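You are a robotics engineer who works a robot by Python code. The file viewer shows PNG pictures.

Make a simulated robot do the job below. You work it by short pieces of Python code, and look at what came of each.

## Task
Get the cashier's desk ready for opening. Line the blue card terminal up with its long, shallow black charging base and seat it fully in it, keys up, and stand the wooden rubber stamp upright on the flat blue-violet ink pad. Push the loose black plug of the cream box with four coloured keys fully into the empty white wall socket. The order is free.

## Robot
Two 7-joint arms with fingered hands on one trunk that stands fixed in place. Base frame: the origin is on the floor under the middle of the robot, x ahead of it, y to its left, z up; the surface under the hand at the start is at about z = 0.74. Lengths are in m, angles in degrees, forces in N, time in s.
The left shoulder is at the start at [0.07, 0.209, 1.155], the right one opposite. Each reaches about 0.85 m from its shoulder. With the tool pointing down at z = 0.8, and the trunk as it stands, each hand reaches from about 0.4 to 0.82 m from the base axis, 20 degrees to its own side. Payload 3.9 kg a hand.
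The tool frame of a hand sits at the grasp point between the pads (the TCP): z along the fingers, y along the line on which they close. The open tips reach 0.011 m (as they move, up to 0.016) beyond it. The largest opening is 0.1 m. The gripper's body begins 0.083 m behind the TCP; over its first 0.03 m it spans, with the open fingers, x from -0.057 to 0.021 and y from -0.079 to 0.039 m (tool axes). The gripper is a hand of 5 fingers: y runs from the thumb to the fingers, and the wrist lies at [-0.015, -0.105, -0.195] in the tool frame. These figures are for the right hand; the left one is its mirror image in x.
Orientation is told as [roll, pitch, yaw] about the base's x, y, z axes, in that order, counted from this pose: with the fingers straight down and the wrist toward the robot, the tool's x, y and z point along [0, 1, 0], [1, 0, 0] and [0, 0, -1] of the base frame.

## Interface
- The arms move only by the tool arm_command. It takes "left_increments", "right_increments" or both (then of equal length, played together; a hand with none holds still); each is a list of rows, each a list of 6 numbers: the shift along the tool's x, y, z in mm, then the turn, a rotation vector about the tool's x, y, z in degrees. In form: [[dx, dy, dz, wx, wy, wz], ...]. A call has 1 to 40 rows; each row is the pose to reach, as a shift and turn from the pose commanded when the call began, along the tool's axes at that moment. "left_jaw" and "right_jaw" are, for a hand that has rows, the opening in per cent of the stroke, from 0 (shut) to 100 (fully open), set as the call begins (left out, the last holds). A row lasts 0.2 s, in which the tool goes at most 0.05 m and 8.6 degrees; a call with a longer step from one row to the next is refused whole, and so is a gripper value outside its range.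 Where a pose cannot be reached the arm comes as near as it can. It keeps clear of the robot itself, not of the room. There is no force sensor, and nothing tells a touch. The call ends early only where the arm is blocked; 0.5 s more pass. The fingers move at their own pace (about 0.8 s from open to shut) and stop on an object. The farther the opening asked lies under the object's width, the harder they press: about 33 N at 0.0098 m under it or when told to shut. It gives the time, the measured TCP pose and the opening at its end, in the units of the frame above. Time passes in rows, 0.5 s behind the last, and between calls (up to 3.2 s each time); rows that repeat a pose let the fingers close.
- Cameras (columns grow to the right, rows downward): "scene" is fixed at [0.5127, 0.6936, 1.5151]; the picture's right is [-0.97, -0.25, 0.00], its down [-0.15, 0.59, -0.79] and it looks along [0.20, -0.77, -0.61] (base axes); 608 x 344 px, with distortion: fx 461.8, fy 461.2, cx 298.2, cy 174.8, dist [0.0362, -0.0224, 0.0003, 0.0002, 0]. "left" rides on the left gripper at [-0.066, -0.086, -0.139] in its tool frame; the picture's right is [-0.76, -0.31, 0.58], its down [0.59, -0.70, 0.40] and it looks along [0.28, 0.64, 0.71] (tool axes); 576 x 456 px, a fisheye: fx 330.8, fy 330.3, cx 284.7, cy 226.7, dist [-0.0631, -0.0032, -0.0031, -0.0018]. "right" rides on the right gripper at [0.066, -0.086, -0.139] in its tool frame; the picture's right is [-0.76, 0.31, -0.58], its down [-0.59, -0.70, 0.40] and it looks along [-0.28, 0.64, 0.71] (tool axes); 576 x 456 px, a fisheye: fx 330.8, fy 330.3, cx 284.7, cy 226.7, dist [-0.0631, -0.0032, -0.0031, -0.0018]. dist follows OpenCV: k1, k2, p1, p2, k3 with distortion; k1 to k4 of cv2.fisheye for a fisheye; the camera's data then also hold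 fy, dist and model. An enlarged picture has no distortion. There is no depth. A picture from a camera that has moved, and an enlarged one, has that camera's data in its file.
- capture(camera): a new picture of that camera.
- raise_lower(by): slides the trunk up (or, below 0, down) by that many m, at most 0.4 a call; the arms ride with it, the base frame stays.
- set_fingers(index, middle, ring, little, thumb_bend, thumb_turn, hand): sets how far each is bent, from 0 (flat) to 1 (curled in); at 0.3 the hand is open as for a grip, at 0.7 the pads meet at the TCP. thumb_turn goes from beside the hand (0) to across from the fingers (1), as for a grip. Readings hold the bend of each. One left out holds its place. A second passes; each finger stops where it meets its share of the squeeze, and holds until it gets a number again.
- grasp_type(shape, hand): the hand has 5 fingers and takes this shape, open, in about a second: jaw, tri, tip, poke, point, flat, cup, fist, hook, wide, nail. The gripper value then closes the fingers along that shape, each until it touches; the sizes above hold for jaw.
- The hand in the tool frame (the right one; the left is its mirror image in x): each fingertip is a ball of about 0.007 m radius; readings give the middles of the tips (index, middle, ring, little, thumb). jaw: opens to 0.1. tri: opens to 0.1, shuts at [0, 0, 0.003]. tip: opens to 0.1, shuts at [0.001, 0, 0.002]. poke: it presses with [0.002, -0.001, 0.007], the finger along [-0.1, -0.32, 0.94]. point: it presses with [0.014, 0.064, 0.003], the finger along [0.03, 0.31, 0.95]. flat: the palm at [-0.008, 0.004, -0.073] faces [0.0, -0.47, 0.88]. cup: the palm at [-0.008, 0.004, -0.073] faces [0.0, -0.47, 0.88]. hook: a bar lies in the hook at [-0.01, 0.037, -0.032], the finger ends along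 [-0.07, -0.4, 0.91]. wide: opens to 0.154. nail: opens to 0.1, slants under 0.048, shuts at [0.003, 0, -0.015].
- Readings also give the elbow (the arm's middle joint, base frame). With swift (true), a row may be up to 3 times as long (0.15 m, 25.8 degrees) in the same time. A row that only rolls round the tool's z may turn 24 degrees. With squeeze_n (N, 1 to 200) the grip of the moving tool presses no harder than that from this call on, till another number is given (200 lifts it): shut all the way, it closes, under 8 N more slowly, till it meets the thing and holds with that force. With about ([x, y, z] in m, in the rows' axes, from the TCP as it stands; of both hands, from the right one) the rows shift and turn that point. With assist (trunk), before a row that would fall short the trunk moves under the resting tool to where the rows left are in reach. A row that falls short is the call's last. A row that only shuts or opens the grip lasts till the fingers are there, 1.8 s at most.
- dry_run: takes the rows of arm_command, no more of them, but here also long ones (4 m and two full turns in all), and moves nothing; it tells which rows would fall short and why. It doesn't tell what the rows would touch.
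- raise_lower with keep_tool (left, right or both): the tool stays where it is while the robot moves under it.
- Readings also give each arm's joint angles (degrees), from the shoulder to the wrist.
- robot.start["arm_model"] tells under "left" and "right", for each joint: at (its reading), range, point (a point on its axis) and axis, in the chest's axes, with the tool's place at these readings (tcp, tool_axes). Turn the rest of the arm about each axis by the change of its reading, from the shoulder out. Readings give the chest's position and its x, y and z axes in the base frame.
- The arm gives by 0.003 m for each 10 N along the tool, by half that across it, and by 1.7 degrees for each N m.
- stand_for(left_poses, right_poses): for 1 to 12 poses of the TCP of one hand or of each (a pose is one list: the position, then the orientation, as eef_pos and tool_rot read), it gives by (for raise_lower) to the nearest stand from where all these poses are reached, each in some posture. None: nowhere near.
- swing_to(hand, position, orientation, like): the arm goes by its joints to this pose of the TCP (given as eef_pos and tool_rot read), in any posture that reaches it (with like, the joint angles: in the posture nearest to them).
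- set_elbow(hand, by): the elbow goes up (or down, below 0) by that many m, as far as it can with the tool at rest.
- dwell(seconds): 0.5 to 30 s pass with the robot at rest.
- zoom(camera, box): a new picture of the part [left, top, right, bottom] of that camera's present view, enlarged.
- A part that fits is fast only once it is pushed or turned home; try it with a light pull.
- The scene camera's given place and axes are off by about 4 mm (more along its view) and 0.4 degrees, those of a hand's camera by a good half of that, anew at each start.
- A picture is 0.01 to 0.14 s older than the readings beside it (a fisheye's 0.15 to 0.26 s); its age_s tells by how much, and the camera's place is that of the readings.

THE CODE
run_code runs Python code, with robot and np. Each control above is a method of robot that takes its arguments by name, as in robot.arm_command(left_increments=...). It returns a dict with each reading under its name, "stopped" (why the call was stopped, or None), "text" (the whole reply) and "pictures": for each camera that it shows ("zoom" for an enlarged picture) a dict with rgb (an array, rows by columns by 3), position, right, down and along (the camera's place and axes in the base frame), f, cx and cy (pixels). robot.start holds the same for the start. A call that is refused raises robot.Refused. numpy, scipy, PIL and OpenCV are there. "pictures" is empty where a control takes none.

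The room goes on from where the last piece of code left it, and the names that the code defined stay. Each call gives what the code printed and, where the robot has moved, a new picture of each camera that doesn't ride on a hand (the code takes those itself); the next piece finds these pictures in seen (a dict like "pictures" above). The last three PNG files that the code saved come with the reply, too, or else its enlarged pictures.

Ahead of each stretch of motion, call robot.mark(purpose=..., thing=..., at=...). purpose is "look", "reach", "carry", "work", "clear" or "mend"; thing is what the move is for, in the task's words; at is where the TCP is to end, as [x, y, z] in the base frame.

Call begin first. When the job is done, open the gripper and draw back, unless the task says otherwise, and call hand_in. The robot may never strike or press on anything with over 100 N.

Request:
begin()

```text
The code runs in /workdir/runs/start0.
time: 0.0
left_eef_pos: [0.5156, 0.2785, 1.2194]
left_tool_rot: [0.0, 0.0, 0.2]
left_opening: 0.0999
left_shape: jaw
left_bend: [0.3, 0.3, 0.3, 0.3, 0.3, 0.98]
left_fingertips: [[-0.0058, 0.0546, 0.0008], [0.0107, 0.0565, 0.0036], [0.0275, 0.0584, -0.0009], [0.0433, 0.0545, -0.0208], [0.0003, -0.058, 0.0035]]
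left_joint angles: [165.9, 60.2, 42.9, 103.6, 79.3, 88.7, -172.5]
left_elbow: [0.1318, 0.4486, 1.3076]
right_eef_pos: [0.5418, -0.1864, 1.1513]
right_tool_rot: [0.0, 0.0, 0.1]
right_opening: 0.1001
right_shape: jaw
right_bend: [0.3, 0.3, 0.3, 0.3, 0.3, 0.98]
right_fingertips: [[0.0061, 0.0548, -0.0007], [-0.0116, 0.0575, 0.0041], [-0.0275, 0.0573, -0.0007], [-0.044, 0.0528, -0.0216], [0.0001, -0.0584, 0.0037]]
right_joint angles: [155.2, 49.4, 45.0, 109.1, 80.1, 74.6, -151.1]
right_elbow: [0.1735, -0.4124, 1.3317]
trunk travel left (down, up): [-0.797, 0.043]
chest position: [-0.0002, 0.0004, 1.1571]
chest axes: [[1.0, 0.0, 0.0], [0.0, 1.0, 0.0], [0.0, 0.0, 1.0]]
at 0 s; pictures: scene
```

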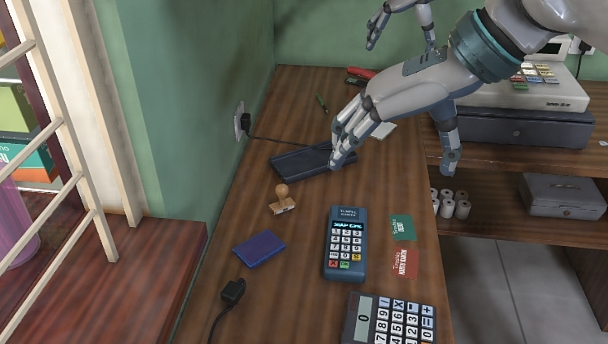

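```python
from PIL import Image
import cv2
print(robot.start.keys())
print(robot.start['arm_model'])
def save(p,name,scale=1):
    im=Image.fromarray(p['rgb'])
    if scale!=1: im=im.resize((int(im.width*scale),int(im.height*scale)),Image.LANCZOS)
    im.save(name)
S0=robot.capture(camera='scene')['pictures']['scene']
L0=robot.capture(camera='left')['pictures']['left']
R0=robot.capture(camera='right')['pictures']['right']
print({k:v for k,v in S0.items() if k!='rgb'})
print({k:v for k,v in L0.items() if k!='rgb'})
save(S0,'s0.png',2);save(L0,'l0.png',2);save(R0,'r0.png',2)
```

```text
dict_keys(['stopped', 'text', 'time', 'left_eef_pos', 'left_tool_rot', 'left_opening', 'left_shape', 'left_bend', 'left_fingertips', 'left_joint angles', 'left_elbow', 'right_eef_pos', 'right_tool_rot', 'right_opening', 'right_shape', 'right_bend', 'right_fingertips', 'right_joint angles', 'right_elbow', 'trunk travel left (down, up)', 'chest position', 'chest axes', 'pictures', 'arm_model'])
{'left': {'at': [165.91, 60.24, 42.85, 103.59, 79.32, 88.69, -172.46], 'range': [[-66.0, 170.0], [-23.0, 147.0], [-147.0, 147.0], [2.0, 144.0], [-164.0, 164.0], [-164.0, 164.0], [-172.0, 172.0]], 'point': [[0.07, 0.1395, 0.0], [0.07, 0.2087, 0.0], [0.0804, 0.2838, 0.0416], [0.1301, 0.4488, 0.1504], [0.2261, 0.4142, 0.1962], [0.4099, 0.2923, 0.258], [0.443, 0.2923, 0.2141]], 'axis': [[0.0, -1.0, 0.0], [-0.9699, 0.0, 0.2434], [-0.1208, -0.8681, -0.4814], [0.5048, 0.3639, -0.7828], [-0.8024, 0.5321, -0.2701], [-0.2115, 0.8583, 0.4676], [-0.6023, -0.0006, 0.7983]], 'slides': [False, False, False, False, False, False, False], 'tcp': [0.5152, 0.2774, 0.0631], 'tool_axes': [[-0.0012, 1.0, -0.0002], [1.0, 0.0012, 0.0005], [0.0006, -0.0002, -1.0]]}, 'right': {'at': [155.23, 49.44, 45.0, 109.05, 80.12, 74.61, -151.07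], 'range': [[-66.0, 170.0], [-23.0, 147.0], [-147.0, 147.0], [2.0, 144.0], [-164.0, 164.0], [-164.0, 164.0], [-172.0, 172.0]], 'point': [[0.07, -0.1395, 0.0], [0.07, -0.2087, 0.0], [0.0935, -0.2744, 0.051], [0.1742, -0.414, 0.1758], [0.269, -0.3573, 0.193], [0.4364, -0.2009, 0.1903], [0.4695, -0.2009, 0.1464]], 'axis': [[0.0, -1.0, 0.0], [0.908, 0.0, -0.4189], [0.2724, -0.7597, 0.5905], [-0.417, 0.4598, 0.784], [0.7307, 0.6826, -0.0117], [-0.0337, 0.7577, -0.6518], [0.602, 0.0, -0.7985]], 'slides': [False, False, False, False, False, False, False], 'tcp': [0.5416, -0.1859, -0.0046], 'tool_axes': [[-0.0004, 1.0, -0.0003], [1.0, 0.0004, 0.0002], [0.0002, -0.0003, -1.0]]}}
{'position': array([0.5127, 0.6936, 1.5151]), 'right': array([-0.9689, -0.2473,  0.    ]), 'down': array([-0.1514,  0.5931, -0.7907]), 'along': array([ 0.1956, -0.7662, -0.6122]), 'f': 461.8, 'cx': 298.2, 'cy': 174.8, 'fy': 461.2, 'dist': array([ 0.0362, -0.0224,  0.0003,  0.0002,  0.    ]), 'model': 'radial', 'age_s': 0.111}
{'position': array([0.4293, 0.2128, 1.3579]), 'right': array([-0.3058, -0.7574, -0.5769]), 'down': array([-0.7034,  0.5881, -0.3992]), 'along': array([ 0.6416,  0.2837, -0.7126]), 'f': 330.8, 'cx': 284.7, 'cy': 226.7, 'fy': 330.3, 'dist': array([-0.0631, -0.0032, -0.0031, -0.0018]), 'model': 'fisheye', 'age_s': 0.217}
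at 0 s; pictures: s0.png, l0.png, r0.png
```

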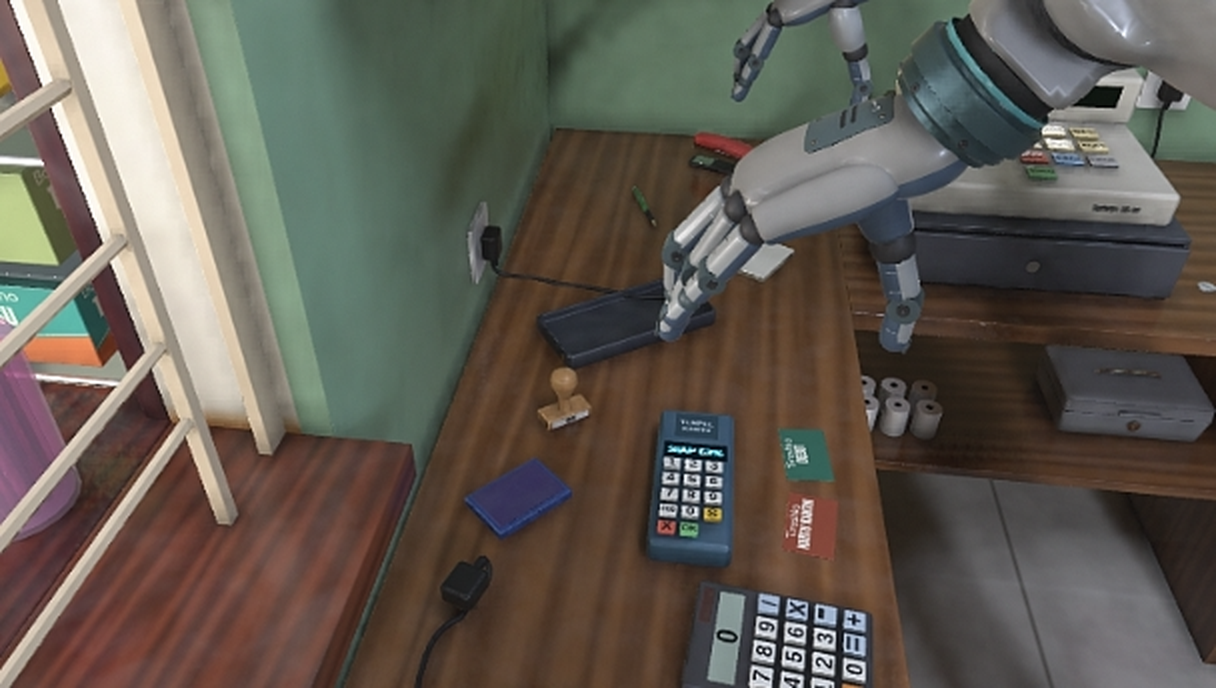

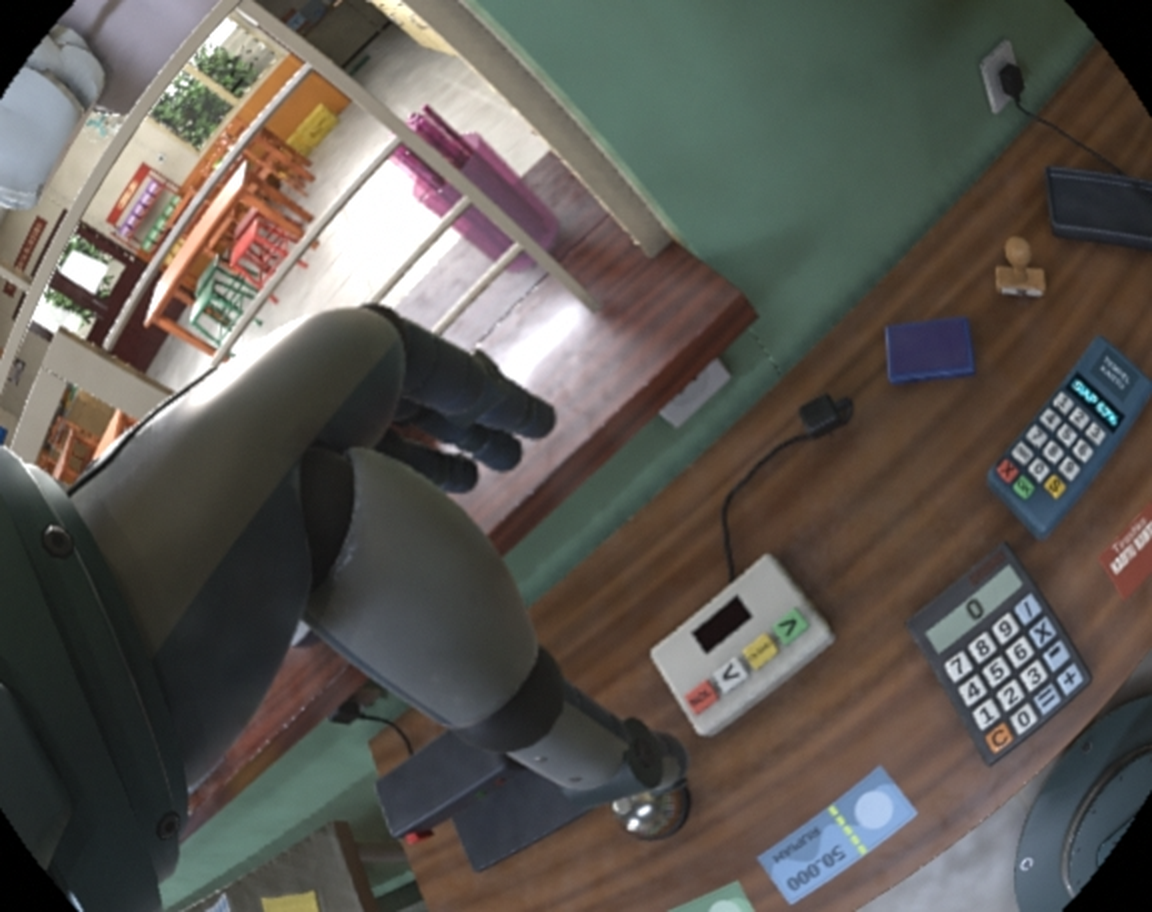

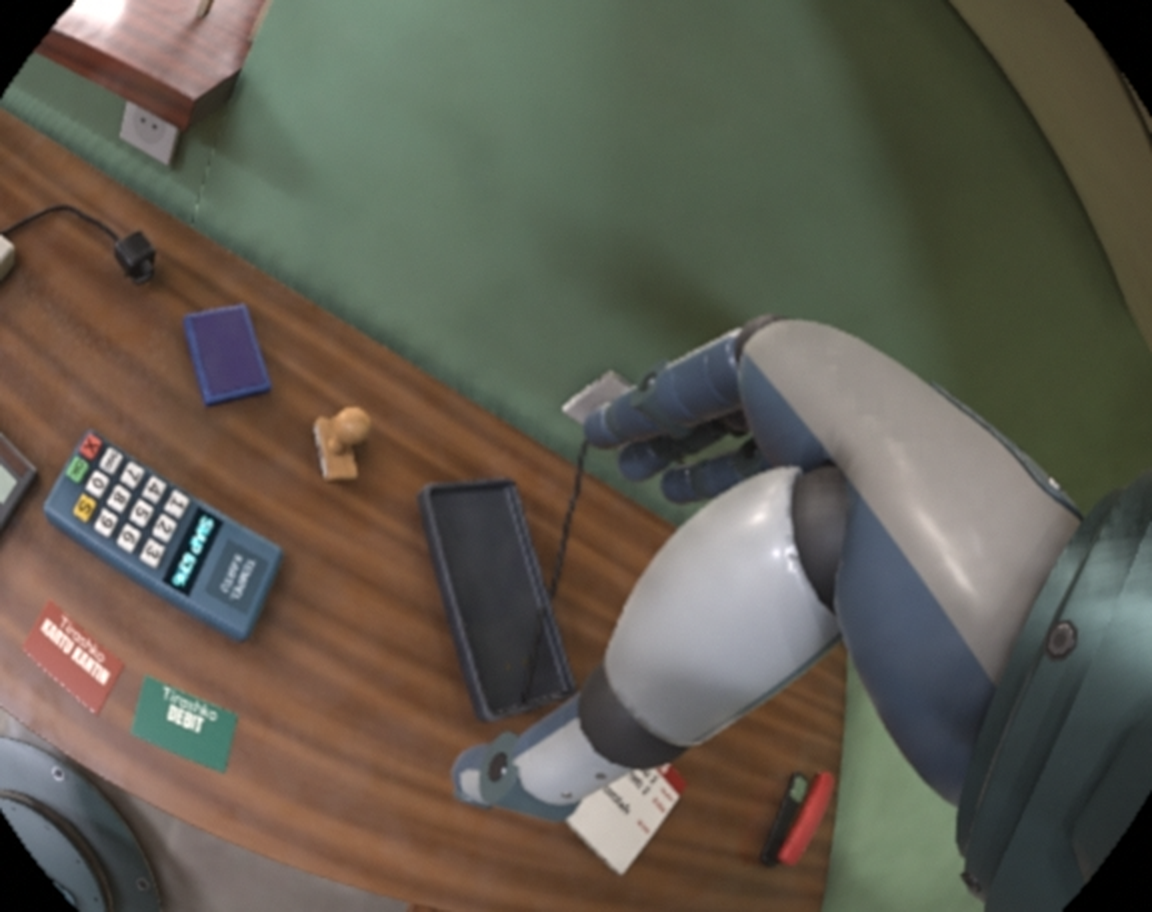

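```python
def Z(cam,box,name=None):
    r=robot.zoom(camera=cam,box=list(box))
    p=r['pictures']['zoom']
    if name: save(p,name)
    return p
zb_r=Z('right',(190,210,330,380),'a.png')
zb_s=Z('scene',(255,125,375,195),'b.png')
zs_r=Z('right',(30,20,130,160),'c.png')
for p in (zb_r,zb_s,zs_r): print(p['rgb'].shape,{k:v for k,v in p.items() if k!='rgb'})
```

```text
(576, 576, 3) {'position': array([ 0.4549, -0.1215,  1.2893]), 'right': array([ 0.3069, -0.7572,  0.5767]), 'down': array([-0.7034, -0.5885, -0.3984]), 'along': array([ 0.6411, -0.2835, -0.7132]), 'f': 990.2, 'cx': 374.5, 'cy': 51.6, 'age_s': 0.182}
(346, 608, 3) {'position': array([0.5127, 0.6936, 1.5151]), 'right': array([-0.9689, -0.2473,  0.    ]), 'down': array([-0.1514,  0.5931, -0.7907]), 'along': array([ 0.1956, -0.7662, -0.6122]), 'f': 2277.3, 'cx': 221.3, 'cy': 245.7, 'age_s': 0.111}
(576, 576, 3) {'position': array([ 0.4549, -0.1215,  1.2893]), 'right': array([ 0.3069, -0.7572,  0.5767]), 'down': array([-0.7034, -0.5885, -0.3984]), 'along': array([ 0.6411, -0.2835, -0.7132]), 'f': 590.0, 'cx': 878.7, 'cy': 709.2, 'age_s': 0.182}
at 0 s; pictures: a.png, b.png, c.png
```

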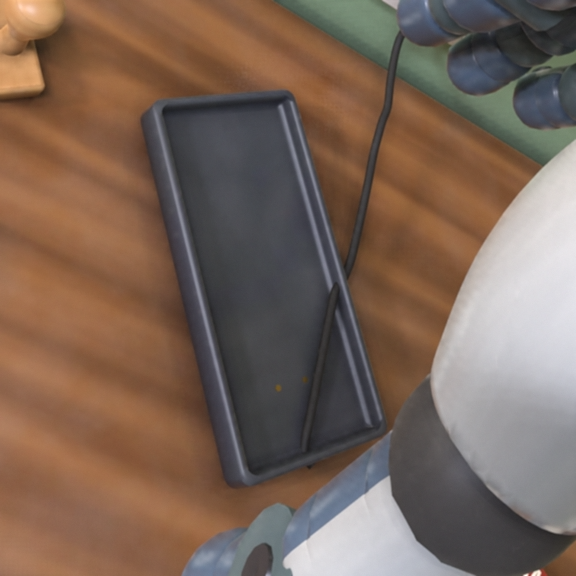

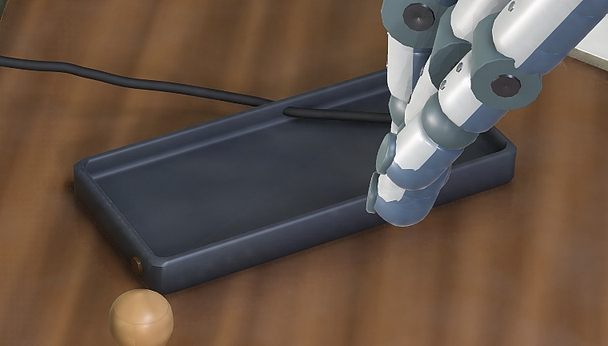

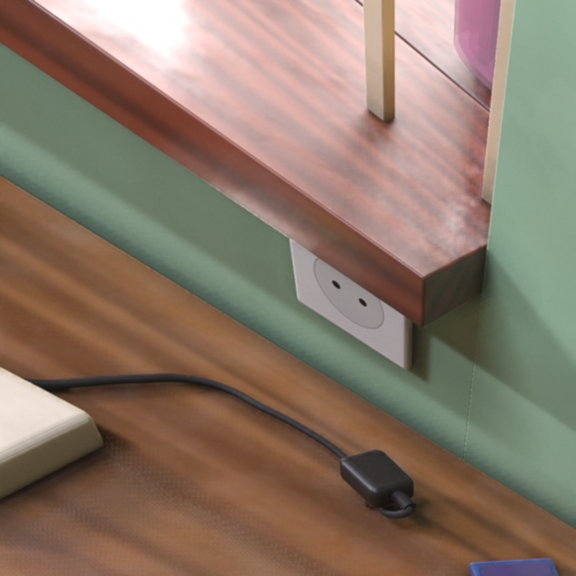

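```python
zp_s=Z('scene',(200,265,270,335),'a.png')
zp_l=Z('left',(380,175,445,240),'b.png')
zp_r=Z('right',(42,102,92,152),'c.png')
for p in (zp_s,zp_l,zp_r): print(p['rgb'].shape,{k:v for k,v in p.items() if k!='rgb'})
```

```text
(346, 608, 3) {'position': array([0.5127, 0.6936, 1.5151]), 'right': array([-0.9689, -0.2473,  0.    ]), 'down': array([-0.1514,  0.5931, -0.7907]), 'along': array([ 0.1956, -0.7662, -0.6122]), 'f': 2293.1, 'cx': 616.8, 'cy': -447.4, 'age_s': 0.111}
(576, 576, 3) {'position': array([0.4293, 0.2128, 1.3579]), 'right': array([-0.3058, -0.7574, -0.5769]), 'down': array([-0.7034,  0.5881, -0.3992]), 'along': array([ 0.6416,  0.2837, -0.7126]), 'f': 2148.7, 'cx': -615.1, 'cy': 428.0, 'age_s': 0.217}
(576, 576, 3) {'position': array([ 0.4549, -0.1215,  1.2893]), 'right': array([ 0.3069, -0.7572,  0.5767]), 'down': array([-0.7034, -0.5885, -0.3984]), 'along': array([ 0.6411, -0.2835, -0.7132]), 'f': 1615.6, 'cx': 1701.8, 'cy': 944.6, 'age_s': 0.182}
at 0 s; pictures: a.png, b.png, c.png
```

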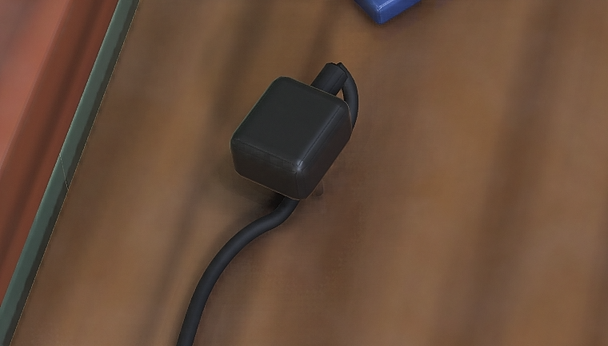

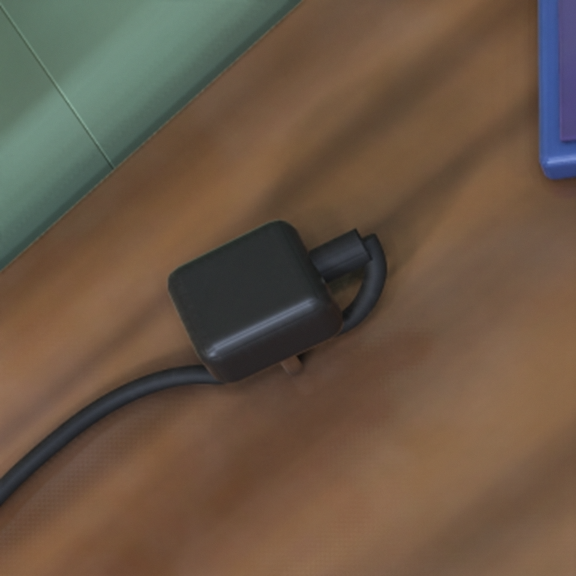

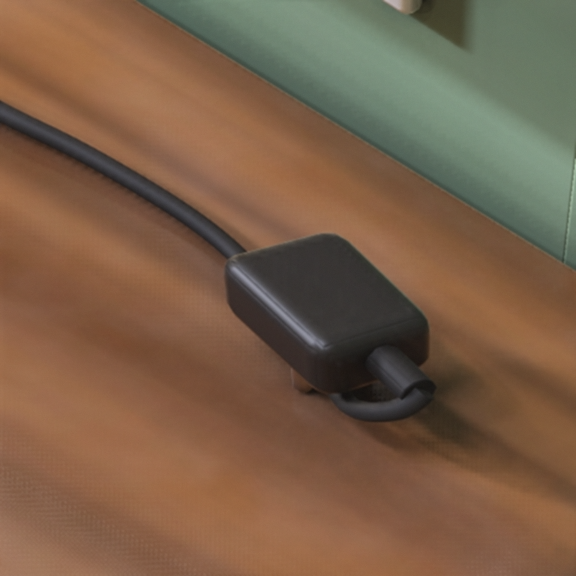

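```python
zq_s=Z('scene',(215,92,285,150),'a.png')
zq_l=Z('left',(475,10,530,65),'b.png')
zk_r=Z('right',(50,40,100,90),'c.png')
for p in (zq_s,zq_l,zk_r): print(p['rgb'].shape,{k:v for k,v in p.items() if k!='rgb'})
```

```text
(346, 608, 3) {'position': array([0.5127, 0.6936, 1.5151]), 'right': array([-0.9689, -0.2473,  0.    ]), 'down': array([-0.1514,  0.5931, -0.7907]), 'along': array([ 0.1956, -0.7662, -0.6122]), 'f': 2754.3, 'cx': 591.1, 'cy': 493.7, 'age_s': 0.111}
(576, 576, 3) {'position': array([0.4293, 0.2128, 1.3579]), 'right': array([-0.3058, -0.7574, -0.5769]), 'down': array([-0.7034,  0.5881, -0.3992]), 'along': array([ 0.6416,  0.2837, -0.7126]), 'f': 883.7, 'cx': -676.5, 'cy': 1129.5, 'age_s': 0.217}
(576, 576, 3) {'position': array([ 0.4549, -0.1215,  1.2893]), 'right': array([ 0.3069, -0.7572,  0.5767]), 'down': array([-0.7034, -0.5885, -0.3984]), 'along': array([ 0.6411, -0.2835, -0.7132]), 'f': 1303.6, 'cx': 1493.1, 'cy': 1222.5, 'age_s': 0.182}
at 0 s; pictures: a.png, b.png, c.png
```

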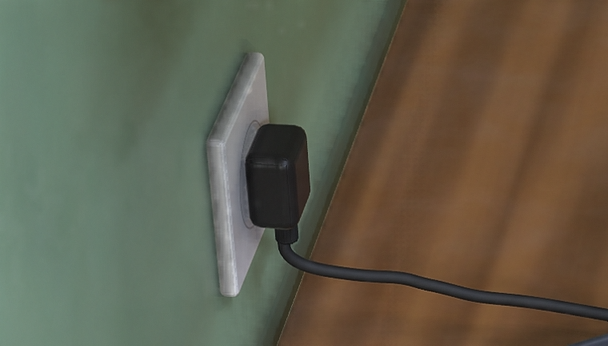

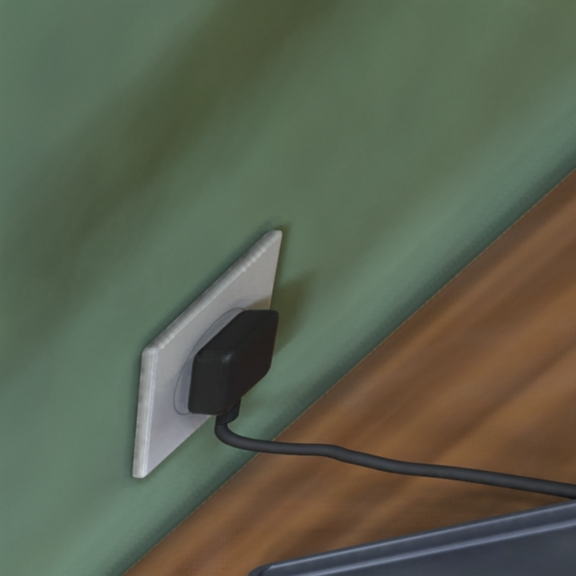

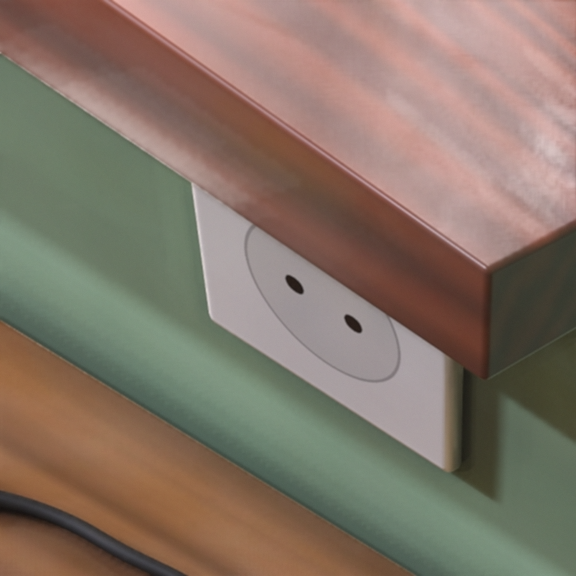

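```python
zk_l=Z('left',(315,140,395,220),'a.png')
zt_s=Z('scene',(220,175,330,275),'b.png')
zt_r=Z('right',(85,140,200,255),'c.png')
for p in (zk_l,zt_s,zt_r): print(p['rgb'].shape,{k:v for k,v in p.items() if k!='rgb'})
```

```text
(576, 576, 3) {'position': array([0.4293, 0.2128, 1.3579]), 'right': array([-0.3058, -0.7574, -0.5769]), 'down': array([-0.7034,  0.5881, -0.3992]), 'along': array([ 0.6416,  0.2837, -0.7126]), 'f': 2148.7, 'cx': -197.5, 'cy': 614.2, 'age_s': 0.217}
(346, 608, 3) {'position': array([0.5127, 0.6936, 1.5151]), 'right': array([-0.9689, -0.2473,  0.    ]), 'down': array([-0.1514,  0.5931, -0.7907]), 'along': array([ 0.1956, -0.7662, -0.6122]), 'f': 1596.8, 'cx': 383.9, 'cy': -0.7, 'age_s': 0.111}
(576, 576, 3) {'position': array([ 0.4549, -0.1215,  1.2893]), 'right': array([ 0.3069, -0.7572,  0.5767]), 'down': array([-0.7034, -0.5885, -0.3984]), 'along': array([ 0.6411, -0.2835, -0.7132]), 'f': 1210.6, 'cx': 894.9, 'cy': 421.1, 'age_s': 0.182}
at 0 s; pictures: a.png, b.png, c.png
```

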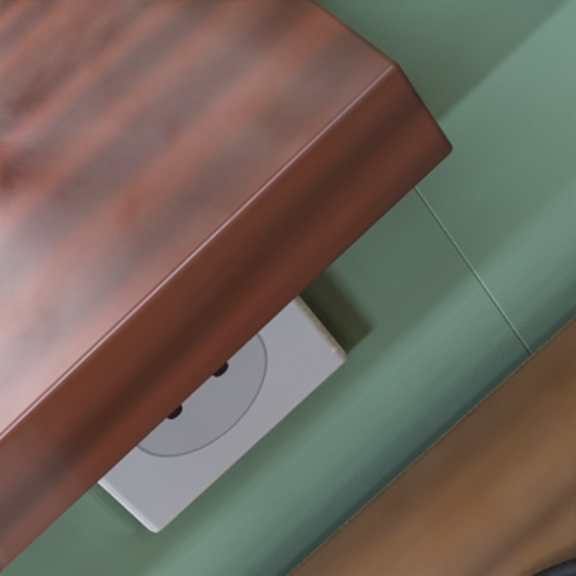

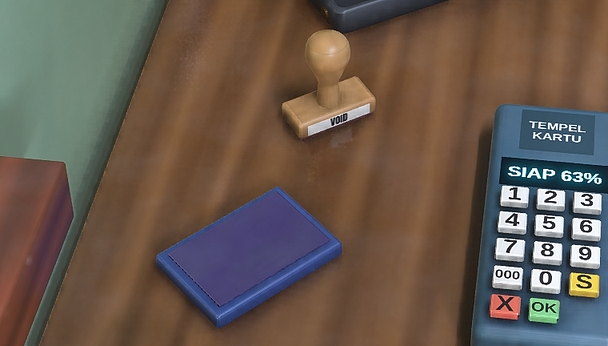

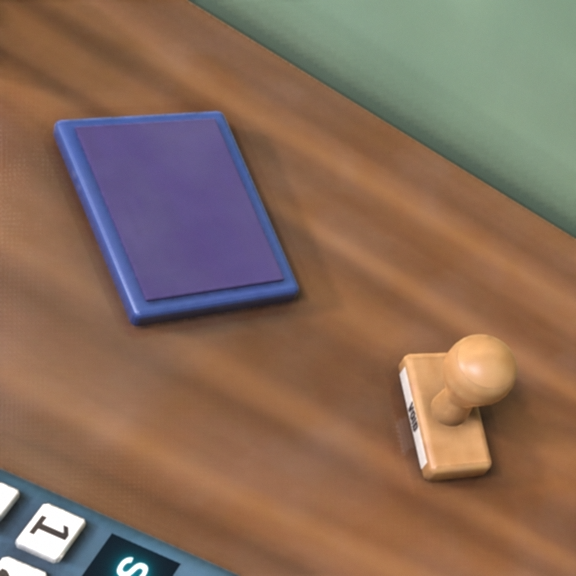

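```python
zm_s=Z('scene',(300,198,400,288),'a.png')
zm_r=Z('right',(15,205,150,330),'b.png')
zm_l=Z('left',(475,160,576,275),'c.png')
for p in (zm_s,zm_r,zm_l): print(p['rgb'].shape,{k:v for k,v in p.items() if k!='rgb'})
```

```text
(346, 608, 3) {'position': array([0.5127, 0.6936, 1.5151]), 'right': array([-0.9689, -0.2473,  0.    ]), 'down': array([-0.1514,  0.5931, -0.7907]), 'along': array([ 0.1956, -0.7662, -0.6122]), 'f': 1775.0, 'cx': 105.3, 'cy': -89.1, 'age_s': 0.111}
(576, 576, 3) {'position': array([ 0.4549, -0.1215,  1.2893]), 'right': array([ 0.3069, -0.7572,  0.5767]), 'down': array([-0.7034, -0.5885, -0.3984]), 'along': array([ 0.6411, -0.2835, -0.7132]), 'f': 709.9, 'cx': 886.3, 'cy': 150.9, 'age_s': 0.182}
(576, 576, 3) {'position': array([0.4293, 0.2128, 1.3579]), 'right': array([-0.3058, -0.7574, -0.5769]), 'down': array([-0.7034,  0.5881, -0.3992]), 'along': array([ 0.6416,  0.2837, -0.7126]), 'f': 772.4, 'cx': -515.8, 'cy': 323.9, 'age_s': 0.217}
at 0 s; pictures: a.png, b.png, c.png
```

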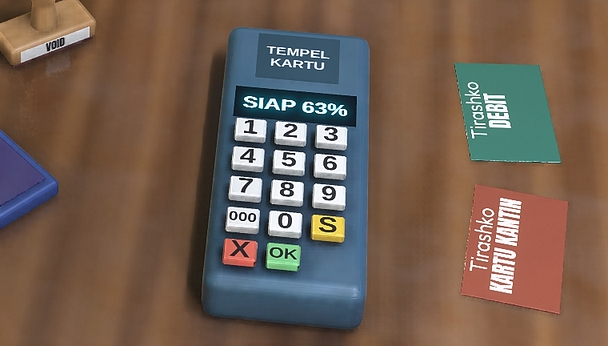

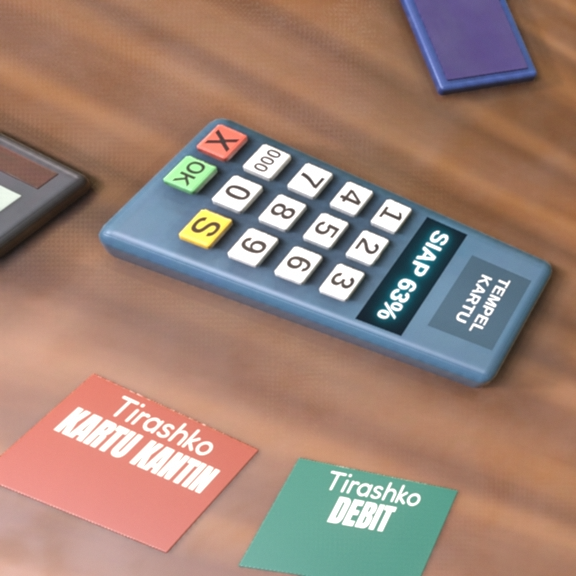

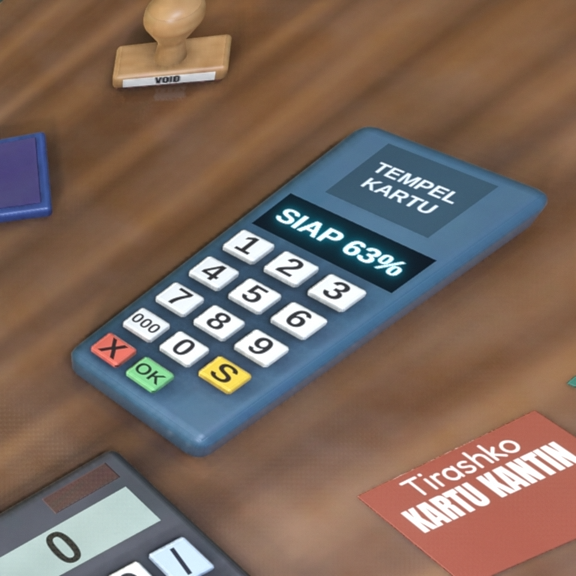

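```python
from scipy.spatial.transform import Rotation as Rot
from scipy.optimize import least_squares
np.set_printoptions(precision=4,suppress=True,linewidth=160)
def Kof(p): return np.array([[p['f'],0,p['cx']],[0,p.get('fy',p['f']),p['cy']],[0,0,1.]])
def Rof(p):
    M=np.array([p['right'],p['down'],p['along']],float).T
    U,_,Vt=np.linalg.svd(M); return U@Vt
def camdir(p,u,v):
    pt=np.array([[[u,v]]],float)
    m=p.get('model')
    if m=='fisheye': x,y=cv2.fisheye.undistortPoints(pt,Kof(p),np.array(p['dist'],float))[0,0]
    elif m=='radial': x,y=cv2.undistortPoints(pt,Kof(p),np.array(p['dist'],float))[0,0]
    else: x,y=(u-p['cx'])/p['f'],(v-p['cy'])/p.get('fy',p['f'])
    d=np.array([x,y,1.]); return d/np.linalg.norm(d)
def ray(p,u,v): return np.array(p['position'],float),Rof(p)@camdir(p,u,v)
def proj(p,X):
    X=np.atleast_2d(np.array(X,float)); C=(X-p['position'])@Rof(p)
    m=p.get('model')
    if m=='fisheye':
        r=np.hypot(C[:,0],C[:,1]); th=np.arctan2(r,C[:,2]); k=p['dist']
        td=th*(1+k[0]*th**2+k[1]*th**4+k[2]*th**6+k[3]*th**8)
        x=C[:,0]/np.maximum(r,1e-12)*td; y=C[:,1]/np.maximum(r,1e-12)*td
    else:
        x=C[:,0]/C[:,2]; y=C[:,1]/C[:,2]
        if m=='radial':
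            k1,k2,p1,p2,k3=p['dist']; r2=x*x+y*y; g=1+k1*r2+k2*r2**2+k3*r2**3
            x,y=x*g+2*p1*x*y+p2*(r2+2*x*x),y*g+p1*(r2+2*y*y)+2*p2*x*y
    return np.c_[p['f']*x+p['cx'],p.get('fy',p['f'])*y+p['cy']]
def tri(obs):
    A=np.zeros((3,3));b=np.zeros(3);rs=[]
    for p,u,v in obs:
        o,d=ray(p,u,v);P=np.eye(3)-np.outer(d,d);A+=P;b+=P@o;rs.append((o,P))
    X=np.linalg.solve(A,b); return X,np.array([np.linalg.norm(P@(X-o)) for o,P in rs])*1000
def onz(p,u,v,z):
    o,d=ray(p,u,v); return o+d*(z-o[2])/d[2]
def onx(p,u,v,x):
    o,d=ray(p,u,v); return o+d*(x-o[0])/d[0]
F={
'dTL':[(zm_s,236,86),(zm_r,466,232),(zm_l,284,194)],
'dBL':[(zm_s,233,117),(zm_r,427,218),(zm_l,253,225)],
'dTR':[(zm_s,362,92),(zm_r,404,336),(zm_l,436,261)],
'dBR':[(zm_s,361,124),(zm_r,356,319),(zm_l,406,298)],
'X':[(zm_s,240,249),(zm_r,221,141),(zm_l,114,348)],
'g1':[(zm_s,455,64),(zm_r,459,489)],
'g2':[(zm_s,470,160),(zm_r,301,458)],
'r1':[(zm_s,477,185),(zm_r,258,448),(zm_l,538,410)],
'r2':[(zm_s,461,293),(zm_r,95,374),(zm_l,358,495)],
'r3':[(zm_s,568,202),(zm_r,167,552)],
'h1':[(zk_r,294.5,284.5),(zk_l,174,409)],
'h2':[(zk_r,353,323.5),(zk_l,220,367)],
'kBL':[(zk_r,211,318),(zk_l,157,532)],
'kBR':[(zk_r,447,471),(zk_l,344,355)],
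'sillT':[(zk_r,488,268),(zk_l,395,64),(zt_s,66,162)],
'sillB':[(zk_r,487,378),(zk_l,453,149),(zt_s,74,216)],
'pad1':[(zt_s,275,192),(zt_r,285,280)],
'pad2':[(zt_s,331,239),(zt_r,147,300)],
'pad3':[(zt_s,220,307),(zt_r,75,126)],
'pad4':[(zt_s,165,252),(zt_r,215,119)],
'knob':[(zt_s,327,50),(zt_r,480,370)],
}
for k,o in F.items():
    X,e=tri(o); print(k,X,e)
```

```text
dTL [ 0.6314 -0.0726  0.7815] [4.693  4.0602 7.9313]
dBL [ 0.6273 -0.0496  0.7784] [3.9846 3.5613 6.7667]
dTR [ 0.5592 -0.0846  0.7821] [6.0543 4.3538 8.8177]
dBR [ 0.554  -0.0599  0.781 ] [4.1232 3.4205 6.0619]
X [0.603  0.0567 0.7874] [3.5104 3.6928 6.3047]
g1 [ 0.5053 -0.168   0.7479] [2.1141 2.1141]
g2 [ 0.4874 -0.087   0.7459] [0.9942 0.9942]
r1 [ 0.4841 -0.0638  0.7455] [4.427  2.7553 5.9087]
r2 [0.4847 0.02   0.7444] [4.1429 3.4259 6.7537]
r3 [ 0.4293 -0.0674  0.7453] [1.5373 1.5373]
h1 [0.8704 0.2782 0.8334] [2.4594 2.4594]
h2 [0.8731 0.2592 0.8331] [2.3241 2.3241]
kBL [0.8673 0.3099 0.7925] [2.3136 2.3136]
kBR [0.8793 0.2282 0.7921] [2.9319 2.9319]
sillT [0.8144 0.1671 0.954 ] [4.2797 6.1781 3.9   ]
sillB [0.8151 0.1668 0.9154] [4.0013 5.9362 3.6088]
pad1 [ 0.7712 -0.0294  0.7593] [1.4016 1.4016]
pad2 [0.7236 0.0033 0.7605] [0.655 0.655]
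pad3 [0.7745 0.0748 0.7592] [1.0166 1.0166]
pad4 [0.8218 0.0414 0.7599] [2.6253 2.6253]
knob [ 0.7599 -0.1214  0.8106] [1.8439 1.8439]
at 0 s; pictures: none, as the robot has not moved
```

```python
def ortho(p,x0,x1,y0,y1,z,res=0.001):
    # rows: x decreasing (up = +x), cols: y decreasing (left=+y)
    xs=np.arange(x1,x0,-res); ys=np.arange(y1,y0,-res)
    Y,X=np.meshgrid(ys,xs); P=np.c_[X.ravel(),Y.ravel(),np.full(X.size,z)]
    uv=proj(p,P).astype(np.float32)
    return cv2.remap(p['rgb'],uv[:,0].reshape(X.shape),uv[:,1].reshape(X.shape),cv2.INTER_CUBIC)
def grid(im,x1,y1,res,step=0.1):
    im=im.copy()
    for x in np.arange(0,1.5,step):
        r=int(round((x1-x)/res))
        if 0<=r<im.shape[0]: cv2.line(im,(0,r),(im.shape[1],r),(255,255,0),1); cv2.putText(im,'%.2f'%x,(2,r-2),0,0.4,(255,255,0))
    for y in np.arange(-1,1,step):
        c=int(round((y1-y)/res))
        if 0<=c<im.shape[1]: cv2.line(im,(c,0),(c,im.shape[0]),(255,255,0),1); cv2.putText(im,'%.2f'%y,(c+2,12),0,0.4,(255,255,0))
    return im
for p,n in ((S0,'a'),(L0,'b'),(R0,'c')):
    Image.fromarray(grid(ortho(p,0.35,0.95,-0.7,0.75,0.744),0.95,0.75,0.001)).save(n+'.png')
```

```text
at 0 s; pictures: a.png, b.png, c.png
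```

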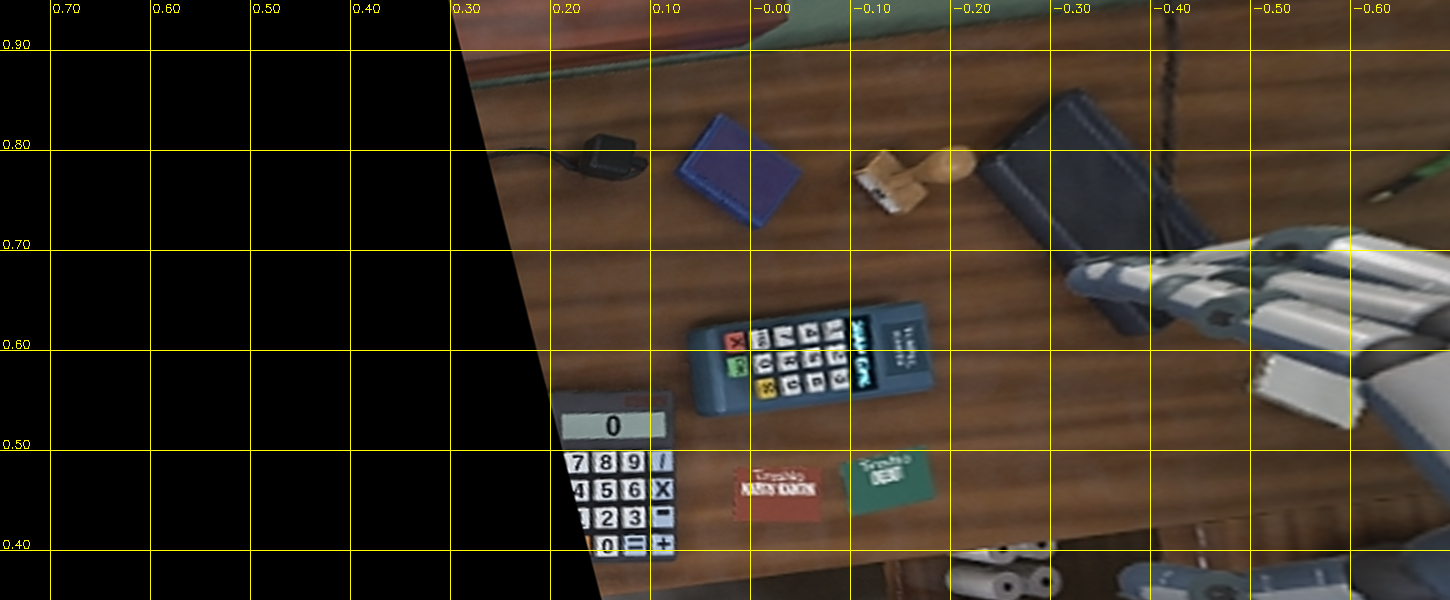

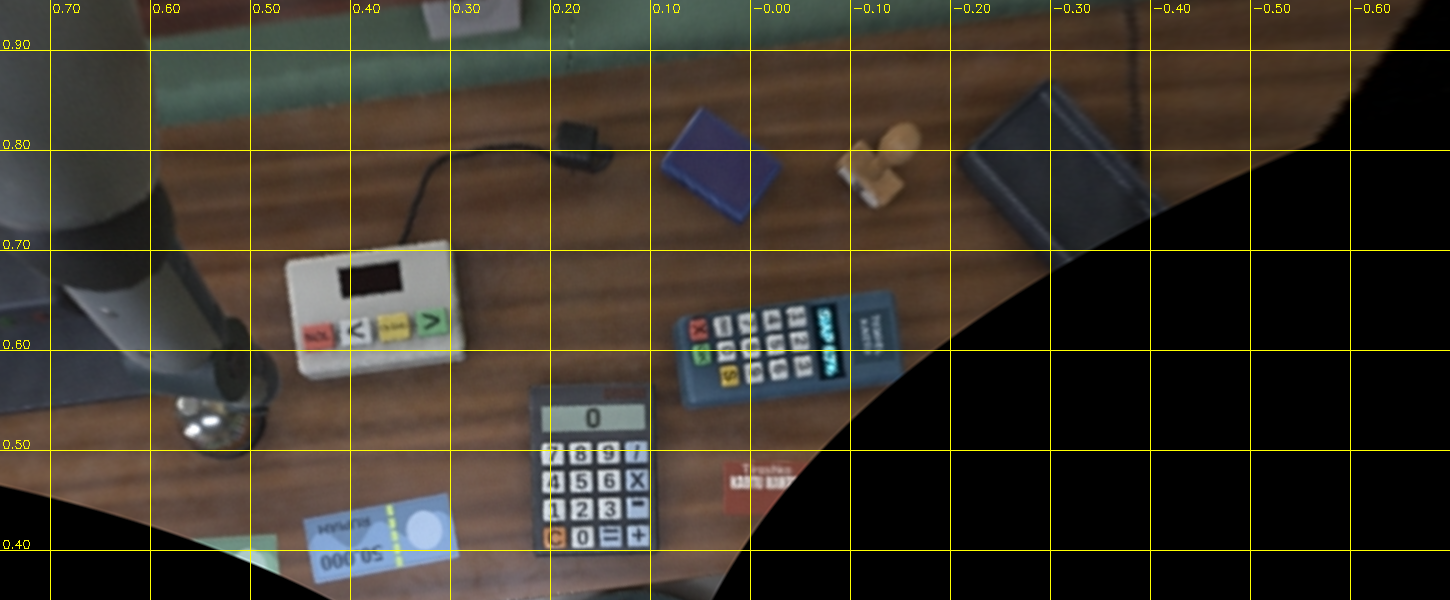

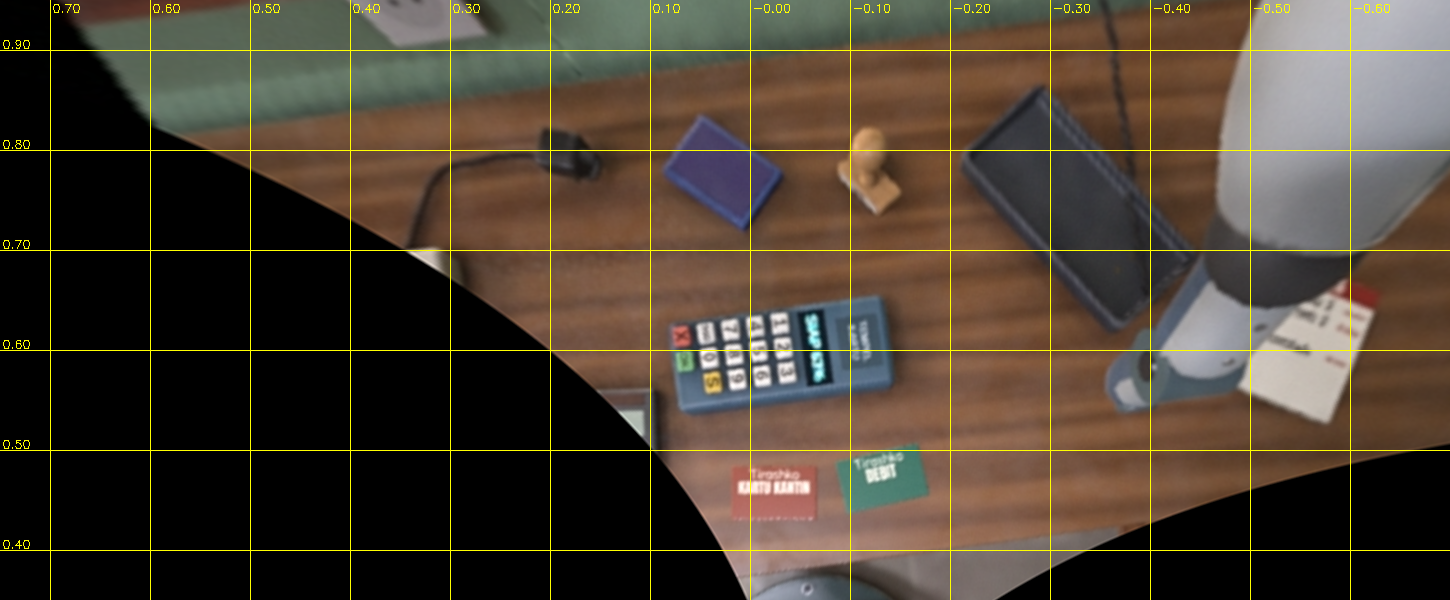

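```python
import time
shots={}
def tiles_for(cam,base,region=None,tw=None):
    H,W=base['rgb'].shape[:2]
    l,t,r,b=region or (0,0,W,H)
    if cam=='scene': tw_,th_=(tw or 120),(tw or 120)*346/608
    else: tw_=th_=(tw or 120)
    nx=max(1,int(np.ceil((r-l-6)/(tw_-6)))); ny=max(1,int(np.ceil((b-t-6)/(th_-6))))
    out=[]
    for cy in (np.linspace(t+th_/2,b-th_/2,ny) if ny>1 else [(t+b)/2]):
        for cx in (np.linspace(l+tw_/2,r-tw_/2,nx) if nx>1 else [(l+r)/2]):
            box=[int(max(0,cx-tw_/2)),int(max(0,cy-th_/2)),int(min(W,cx+tw_/2)),int(min(H,cy+th_/2))]
            try: out.append(robot.zoom(camera=cam,box=box)['pictures']['zoom'])
            except robot.Refused as e: print('refused',box,e)
    return out
def shot(name,cam,region=None,tw=None):
    r=robot.capture(camera=cam); base=r['pictures'][cam]
    s={'name':name,'cam':cam,'base':base,'read':{k:v for k,v in r.items() if k not in('pictures','text')},
       'tiles':tiles_for(cam,base,region,tw),'o':np.array(base['position'],float),'R':Rof(base)}
    s['o0']=s['o'].copy(); s['R0']=s['R'].copy()
    shots[name]=s; return s
t=time.time()
s=shot('S0','scene',(170,50,480,344)); print(len(s['tiles']),time.time()-t,s['read'].keys())
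```

```text
15 6.600860357284546 dict_keys(['stopped', 'taken'])
at 0 s; pictures: 033_zoom.png, 034_zoom.png, 035_zoom.png
```

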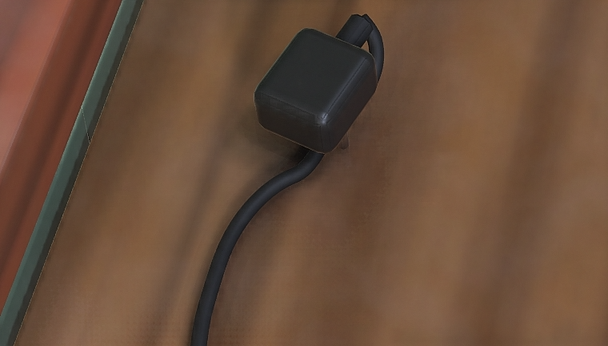

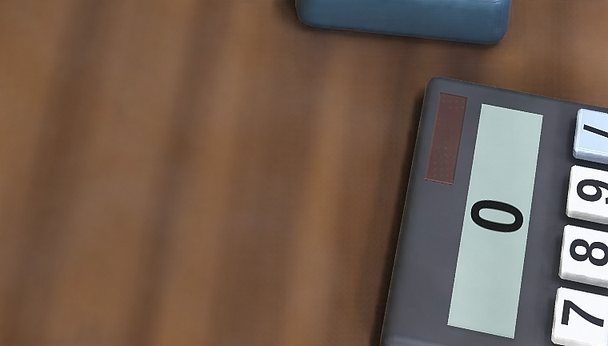

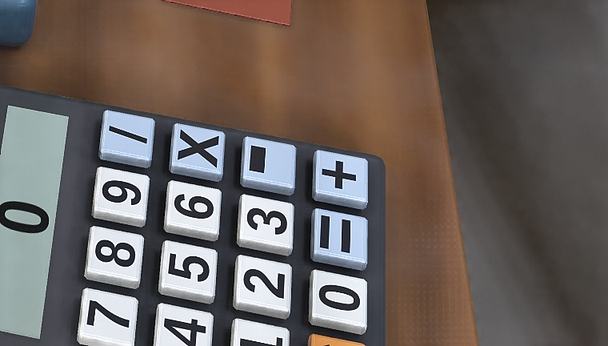

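```python
t=time.time()
shot('L0','left',None,110); shot('R0','right',None,110); print(time.time()-t)
def sample(s,P):
    shp=P.shape[:-1]; C=(P.reshape(-1,3)-s['o'])@s['R']
    return sample_dirs(s,C,shp)
def sample_dirs(s,C,shp):
    b=dict(s['base']); b['position']=np.zeros(3); b['right'],b['down'],b['along']=np.eye(3)
    uv=proj(b,C).astype(np.float32)
    out=cv2.remap(b['rgb'],uv[:,0].reshape(shp),uv[:,1].reshape(shp),cv2.INTER_CUBIC)
    best=np.zeros(shp); z=np.maximum(C[:,2],1e-6); x=C[:,0]/z; y=C[:,1]/z
    for T in s['tiles']:
        H,W=T['rgb'].shape[:2]
        u=(T['f']*x+T['cx']).reshape(shp); v=(T['f']*y+T['cy']).reshape(shp)
        m=np.minimum(np.minimum(u,W-1-u),np.minimum(v,H-1-v))
        sc=np.where(m>1,np.minimum(m,30)*T['f']+m,0)
        k=sc>best
        if k.any():
            im=cv2.remap(T['rgb'],np.clip(u,-5,W+5).astype(np.float32),np.clip(v,-5,H+5).astype(np.float32),cv2.INTER_LINEAR)
            out[k]=im[k]; best[k]=sc[k]
    return out
def plane_pts(c,ex,ey,w,h,res):
    # image right = ex, image down = ey
    a=(np.arange(w)-(w-1)/2)*res; b=(np.arange(h)-(h-1)/2)*res
    A,B=np.meshgrid(a,b); return np.array(c)+A[...,None]*np.array(ex)+B[...,None]*np.array(ey)
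def top(s,c,w,h,res): return sample(s,plane_pts(c,[0,-1,0],[-1,0,0],w,h,res))
def view(s,X,fov=0.1,n=576,up=(0,0,1)):
    # pinhole picture looking at X, fov = width in m at X
    X=np.array(X,float); a=X-s['o']; D=np.linalg.norm(a); a/=D
    r=np.cross(a,up); r/=np.linalg.norm(r); d=np.cross(a,r)
    rgb=sample(s,plane_pts(X,r,d,n,n,fov/n))
    return {'rgb':rgb,'position':s['o'].copy(),'right':r,'down':d,'along':a,'f':D*n/fov,'cx':(n-1)/2,'cy':(n-1)/2}
for k,n in (('S0','a'),('L0','b'),('R0','c')):
    Image.fromarray(top(shots[k],[0.65,0,0.744],1500,800,0.0007)).save(n+'.png')
```

```text
53.946940660476685
at 0 s; pictures: a.png, b.png, c.png
```

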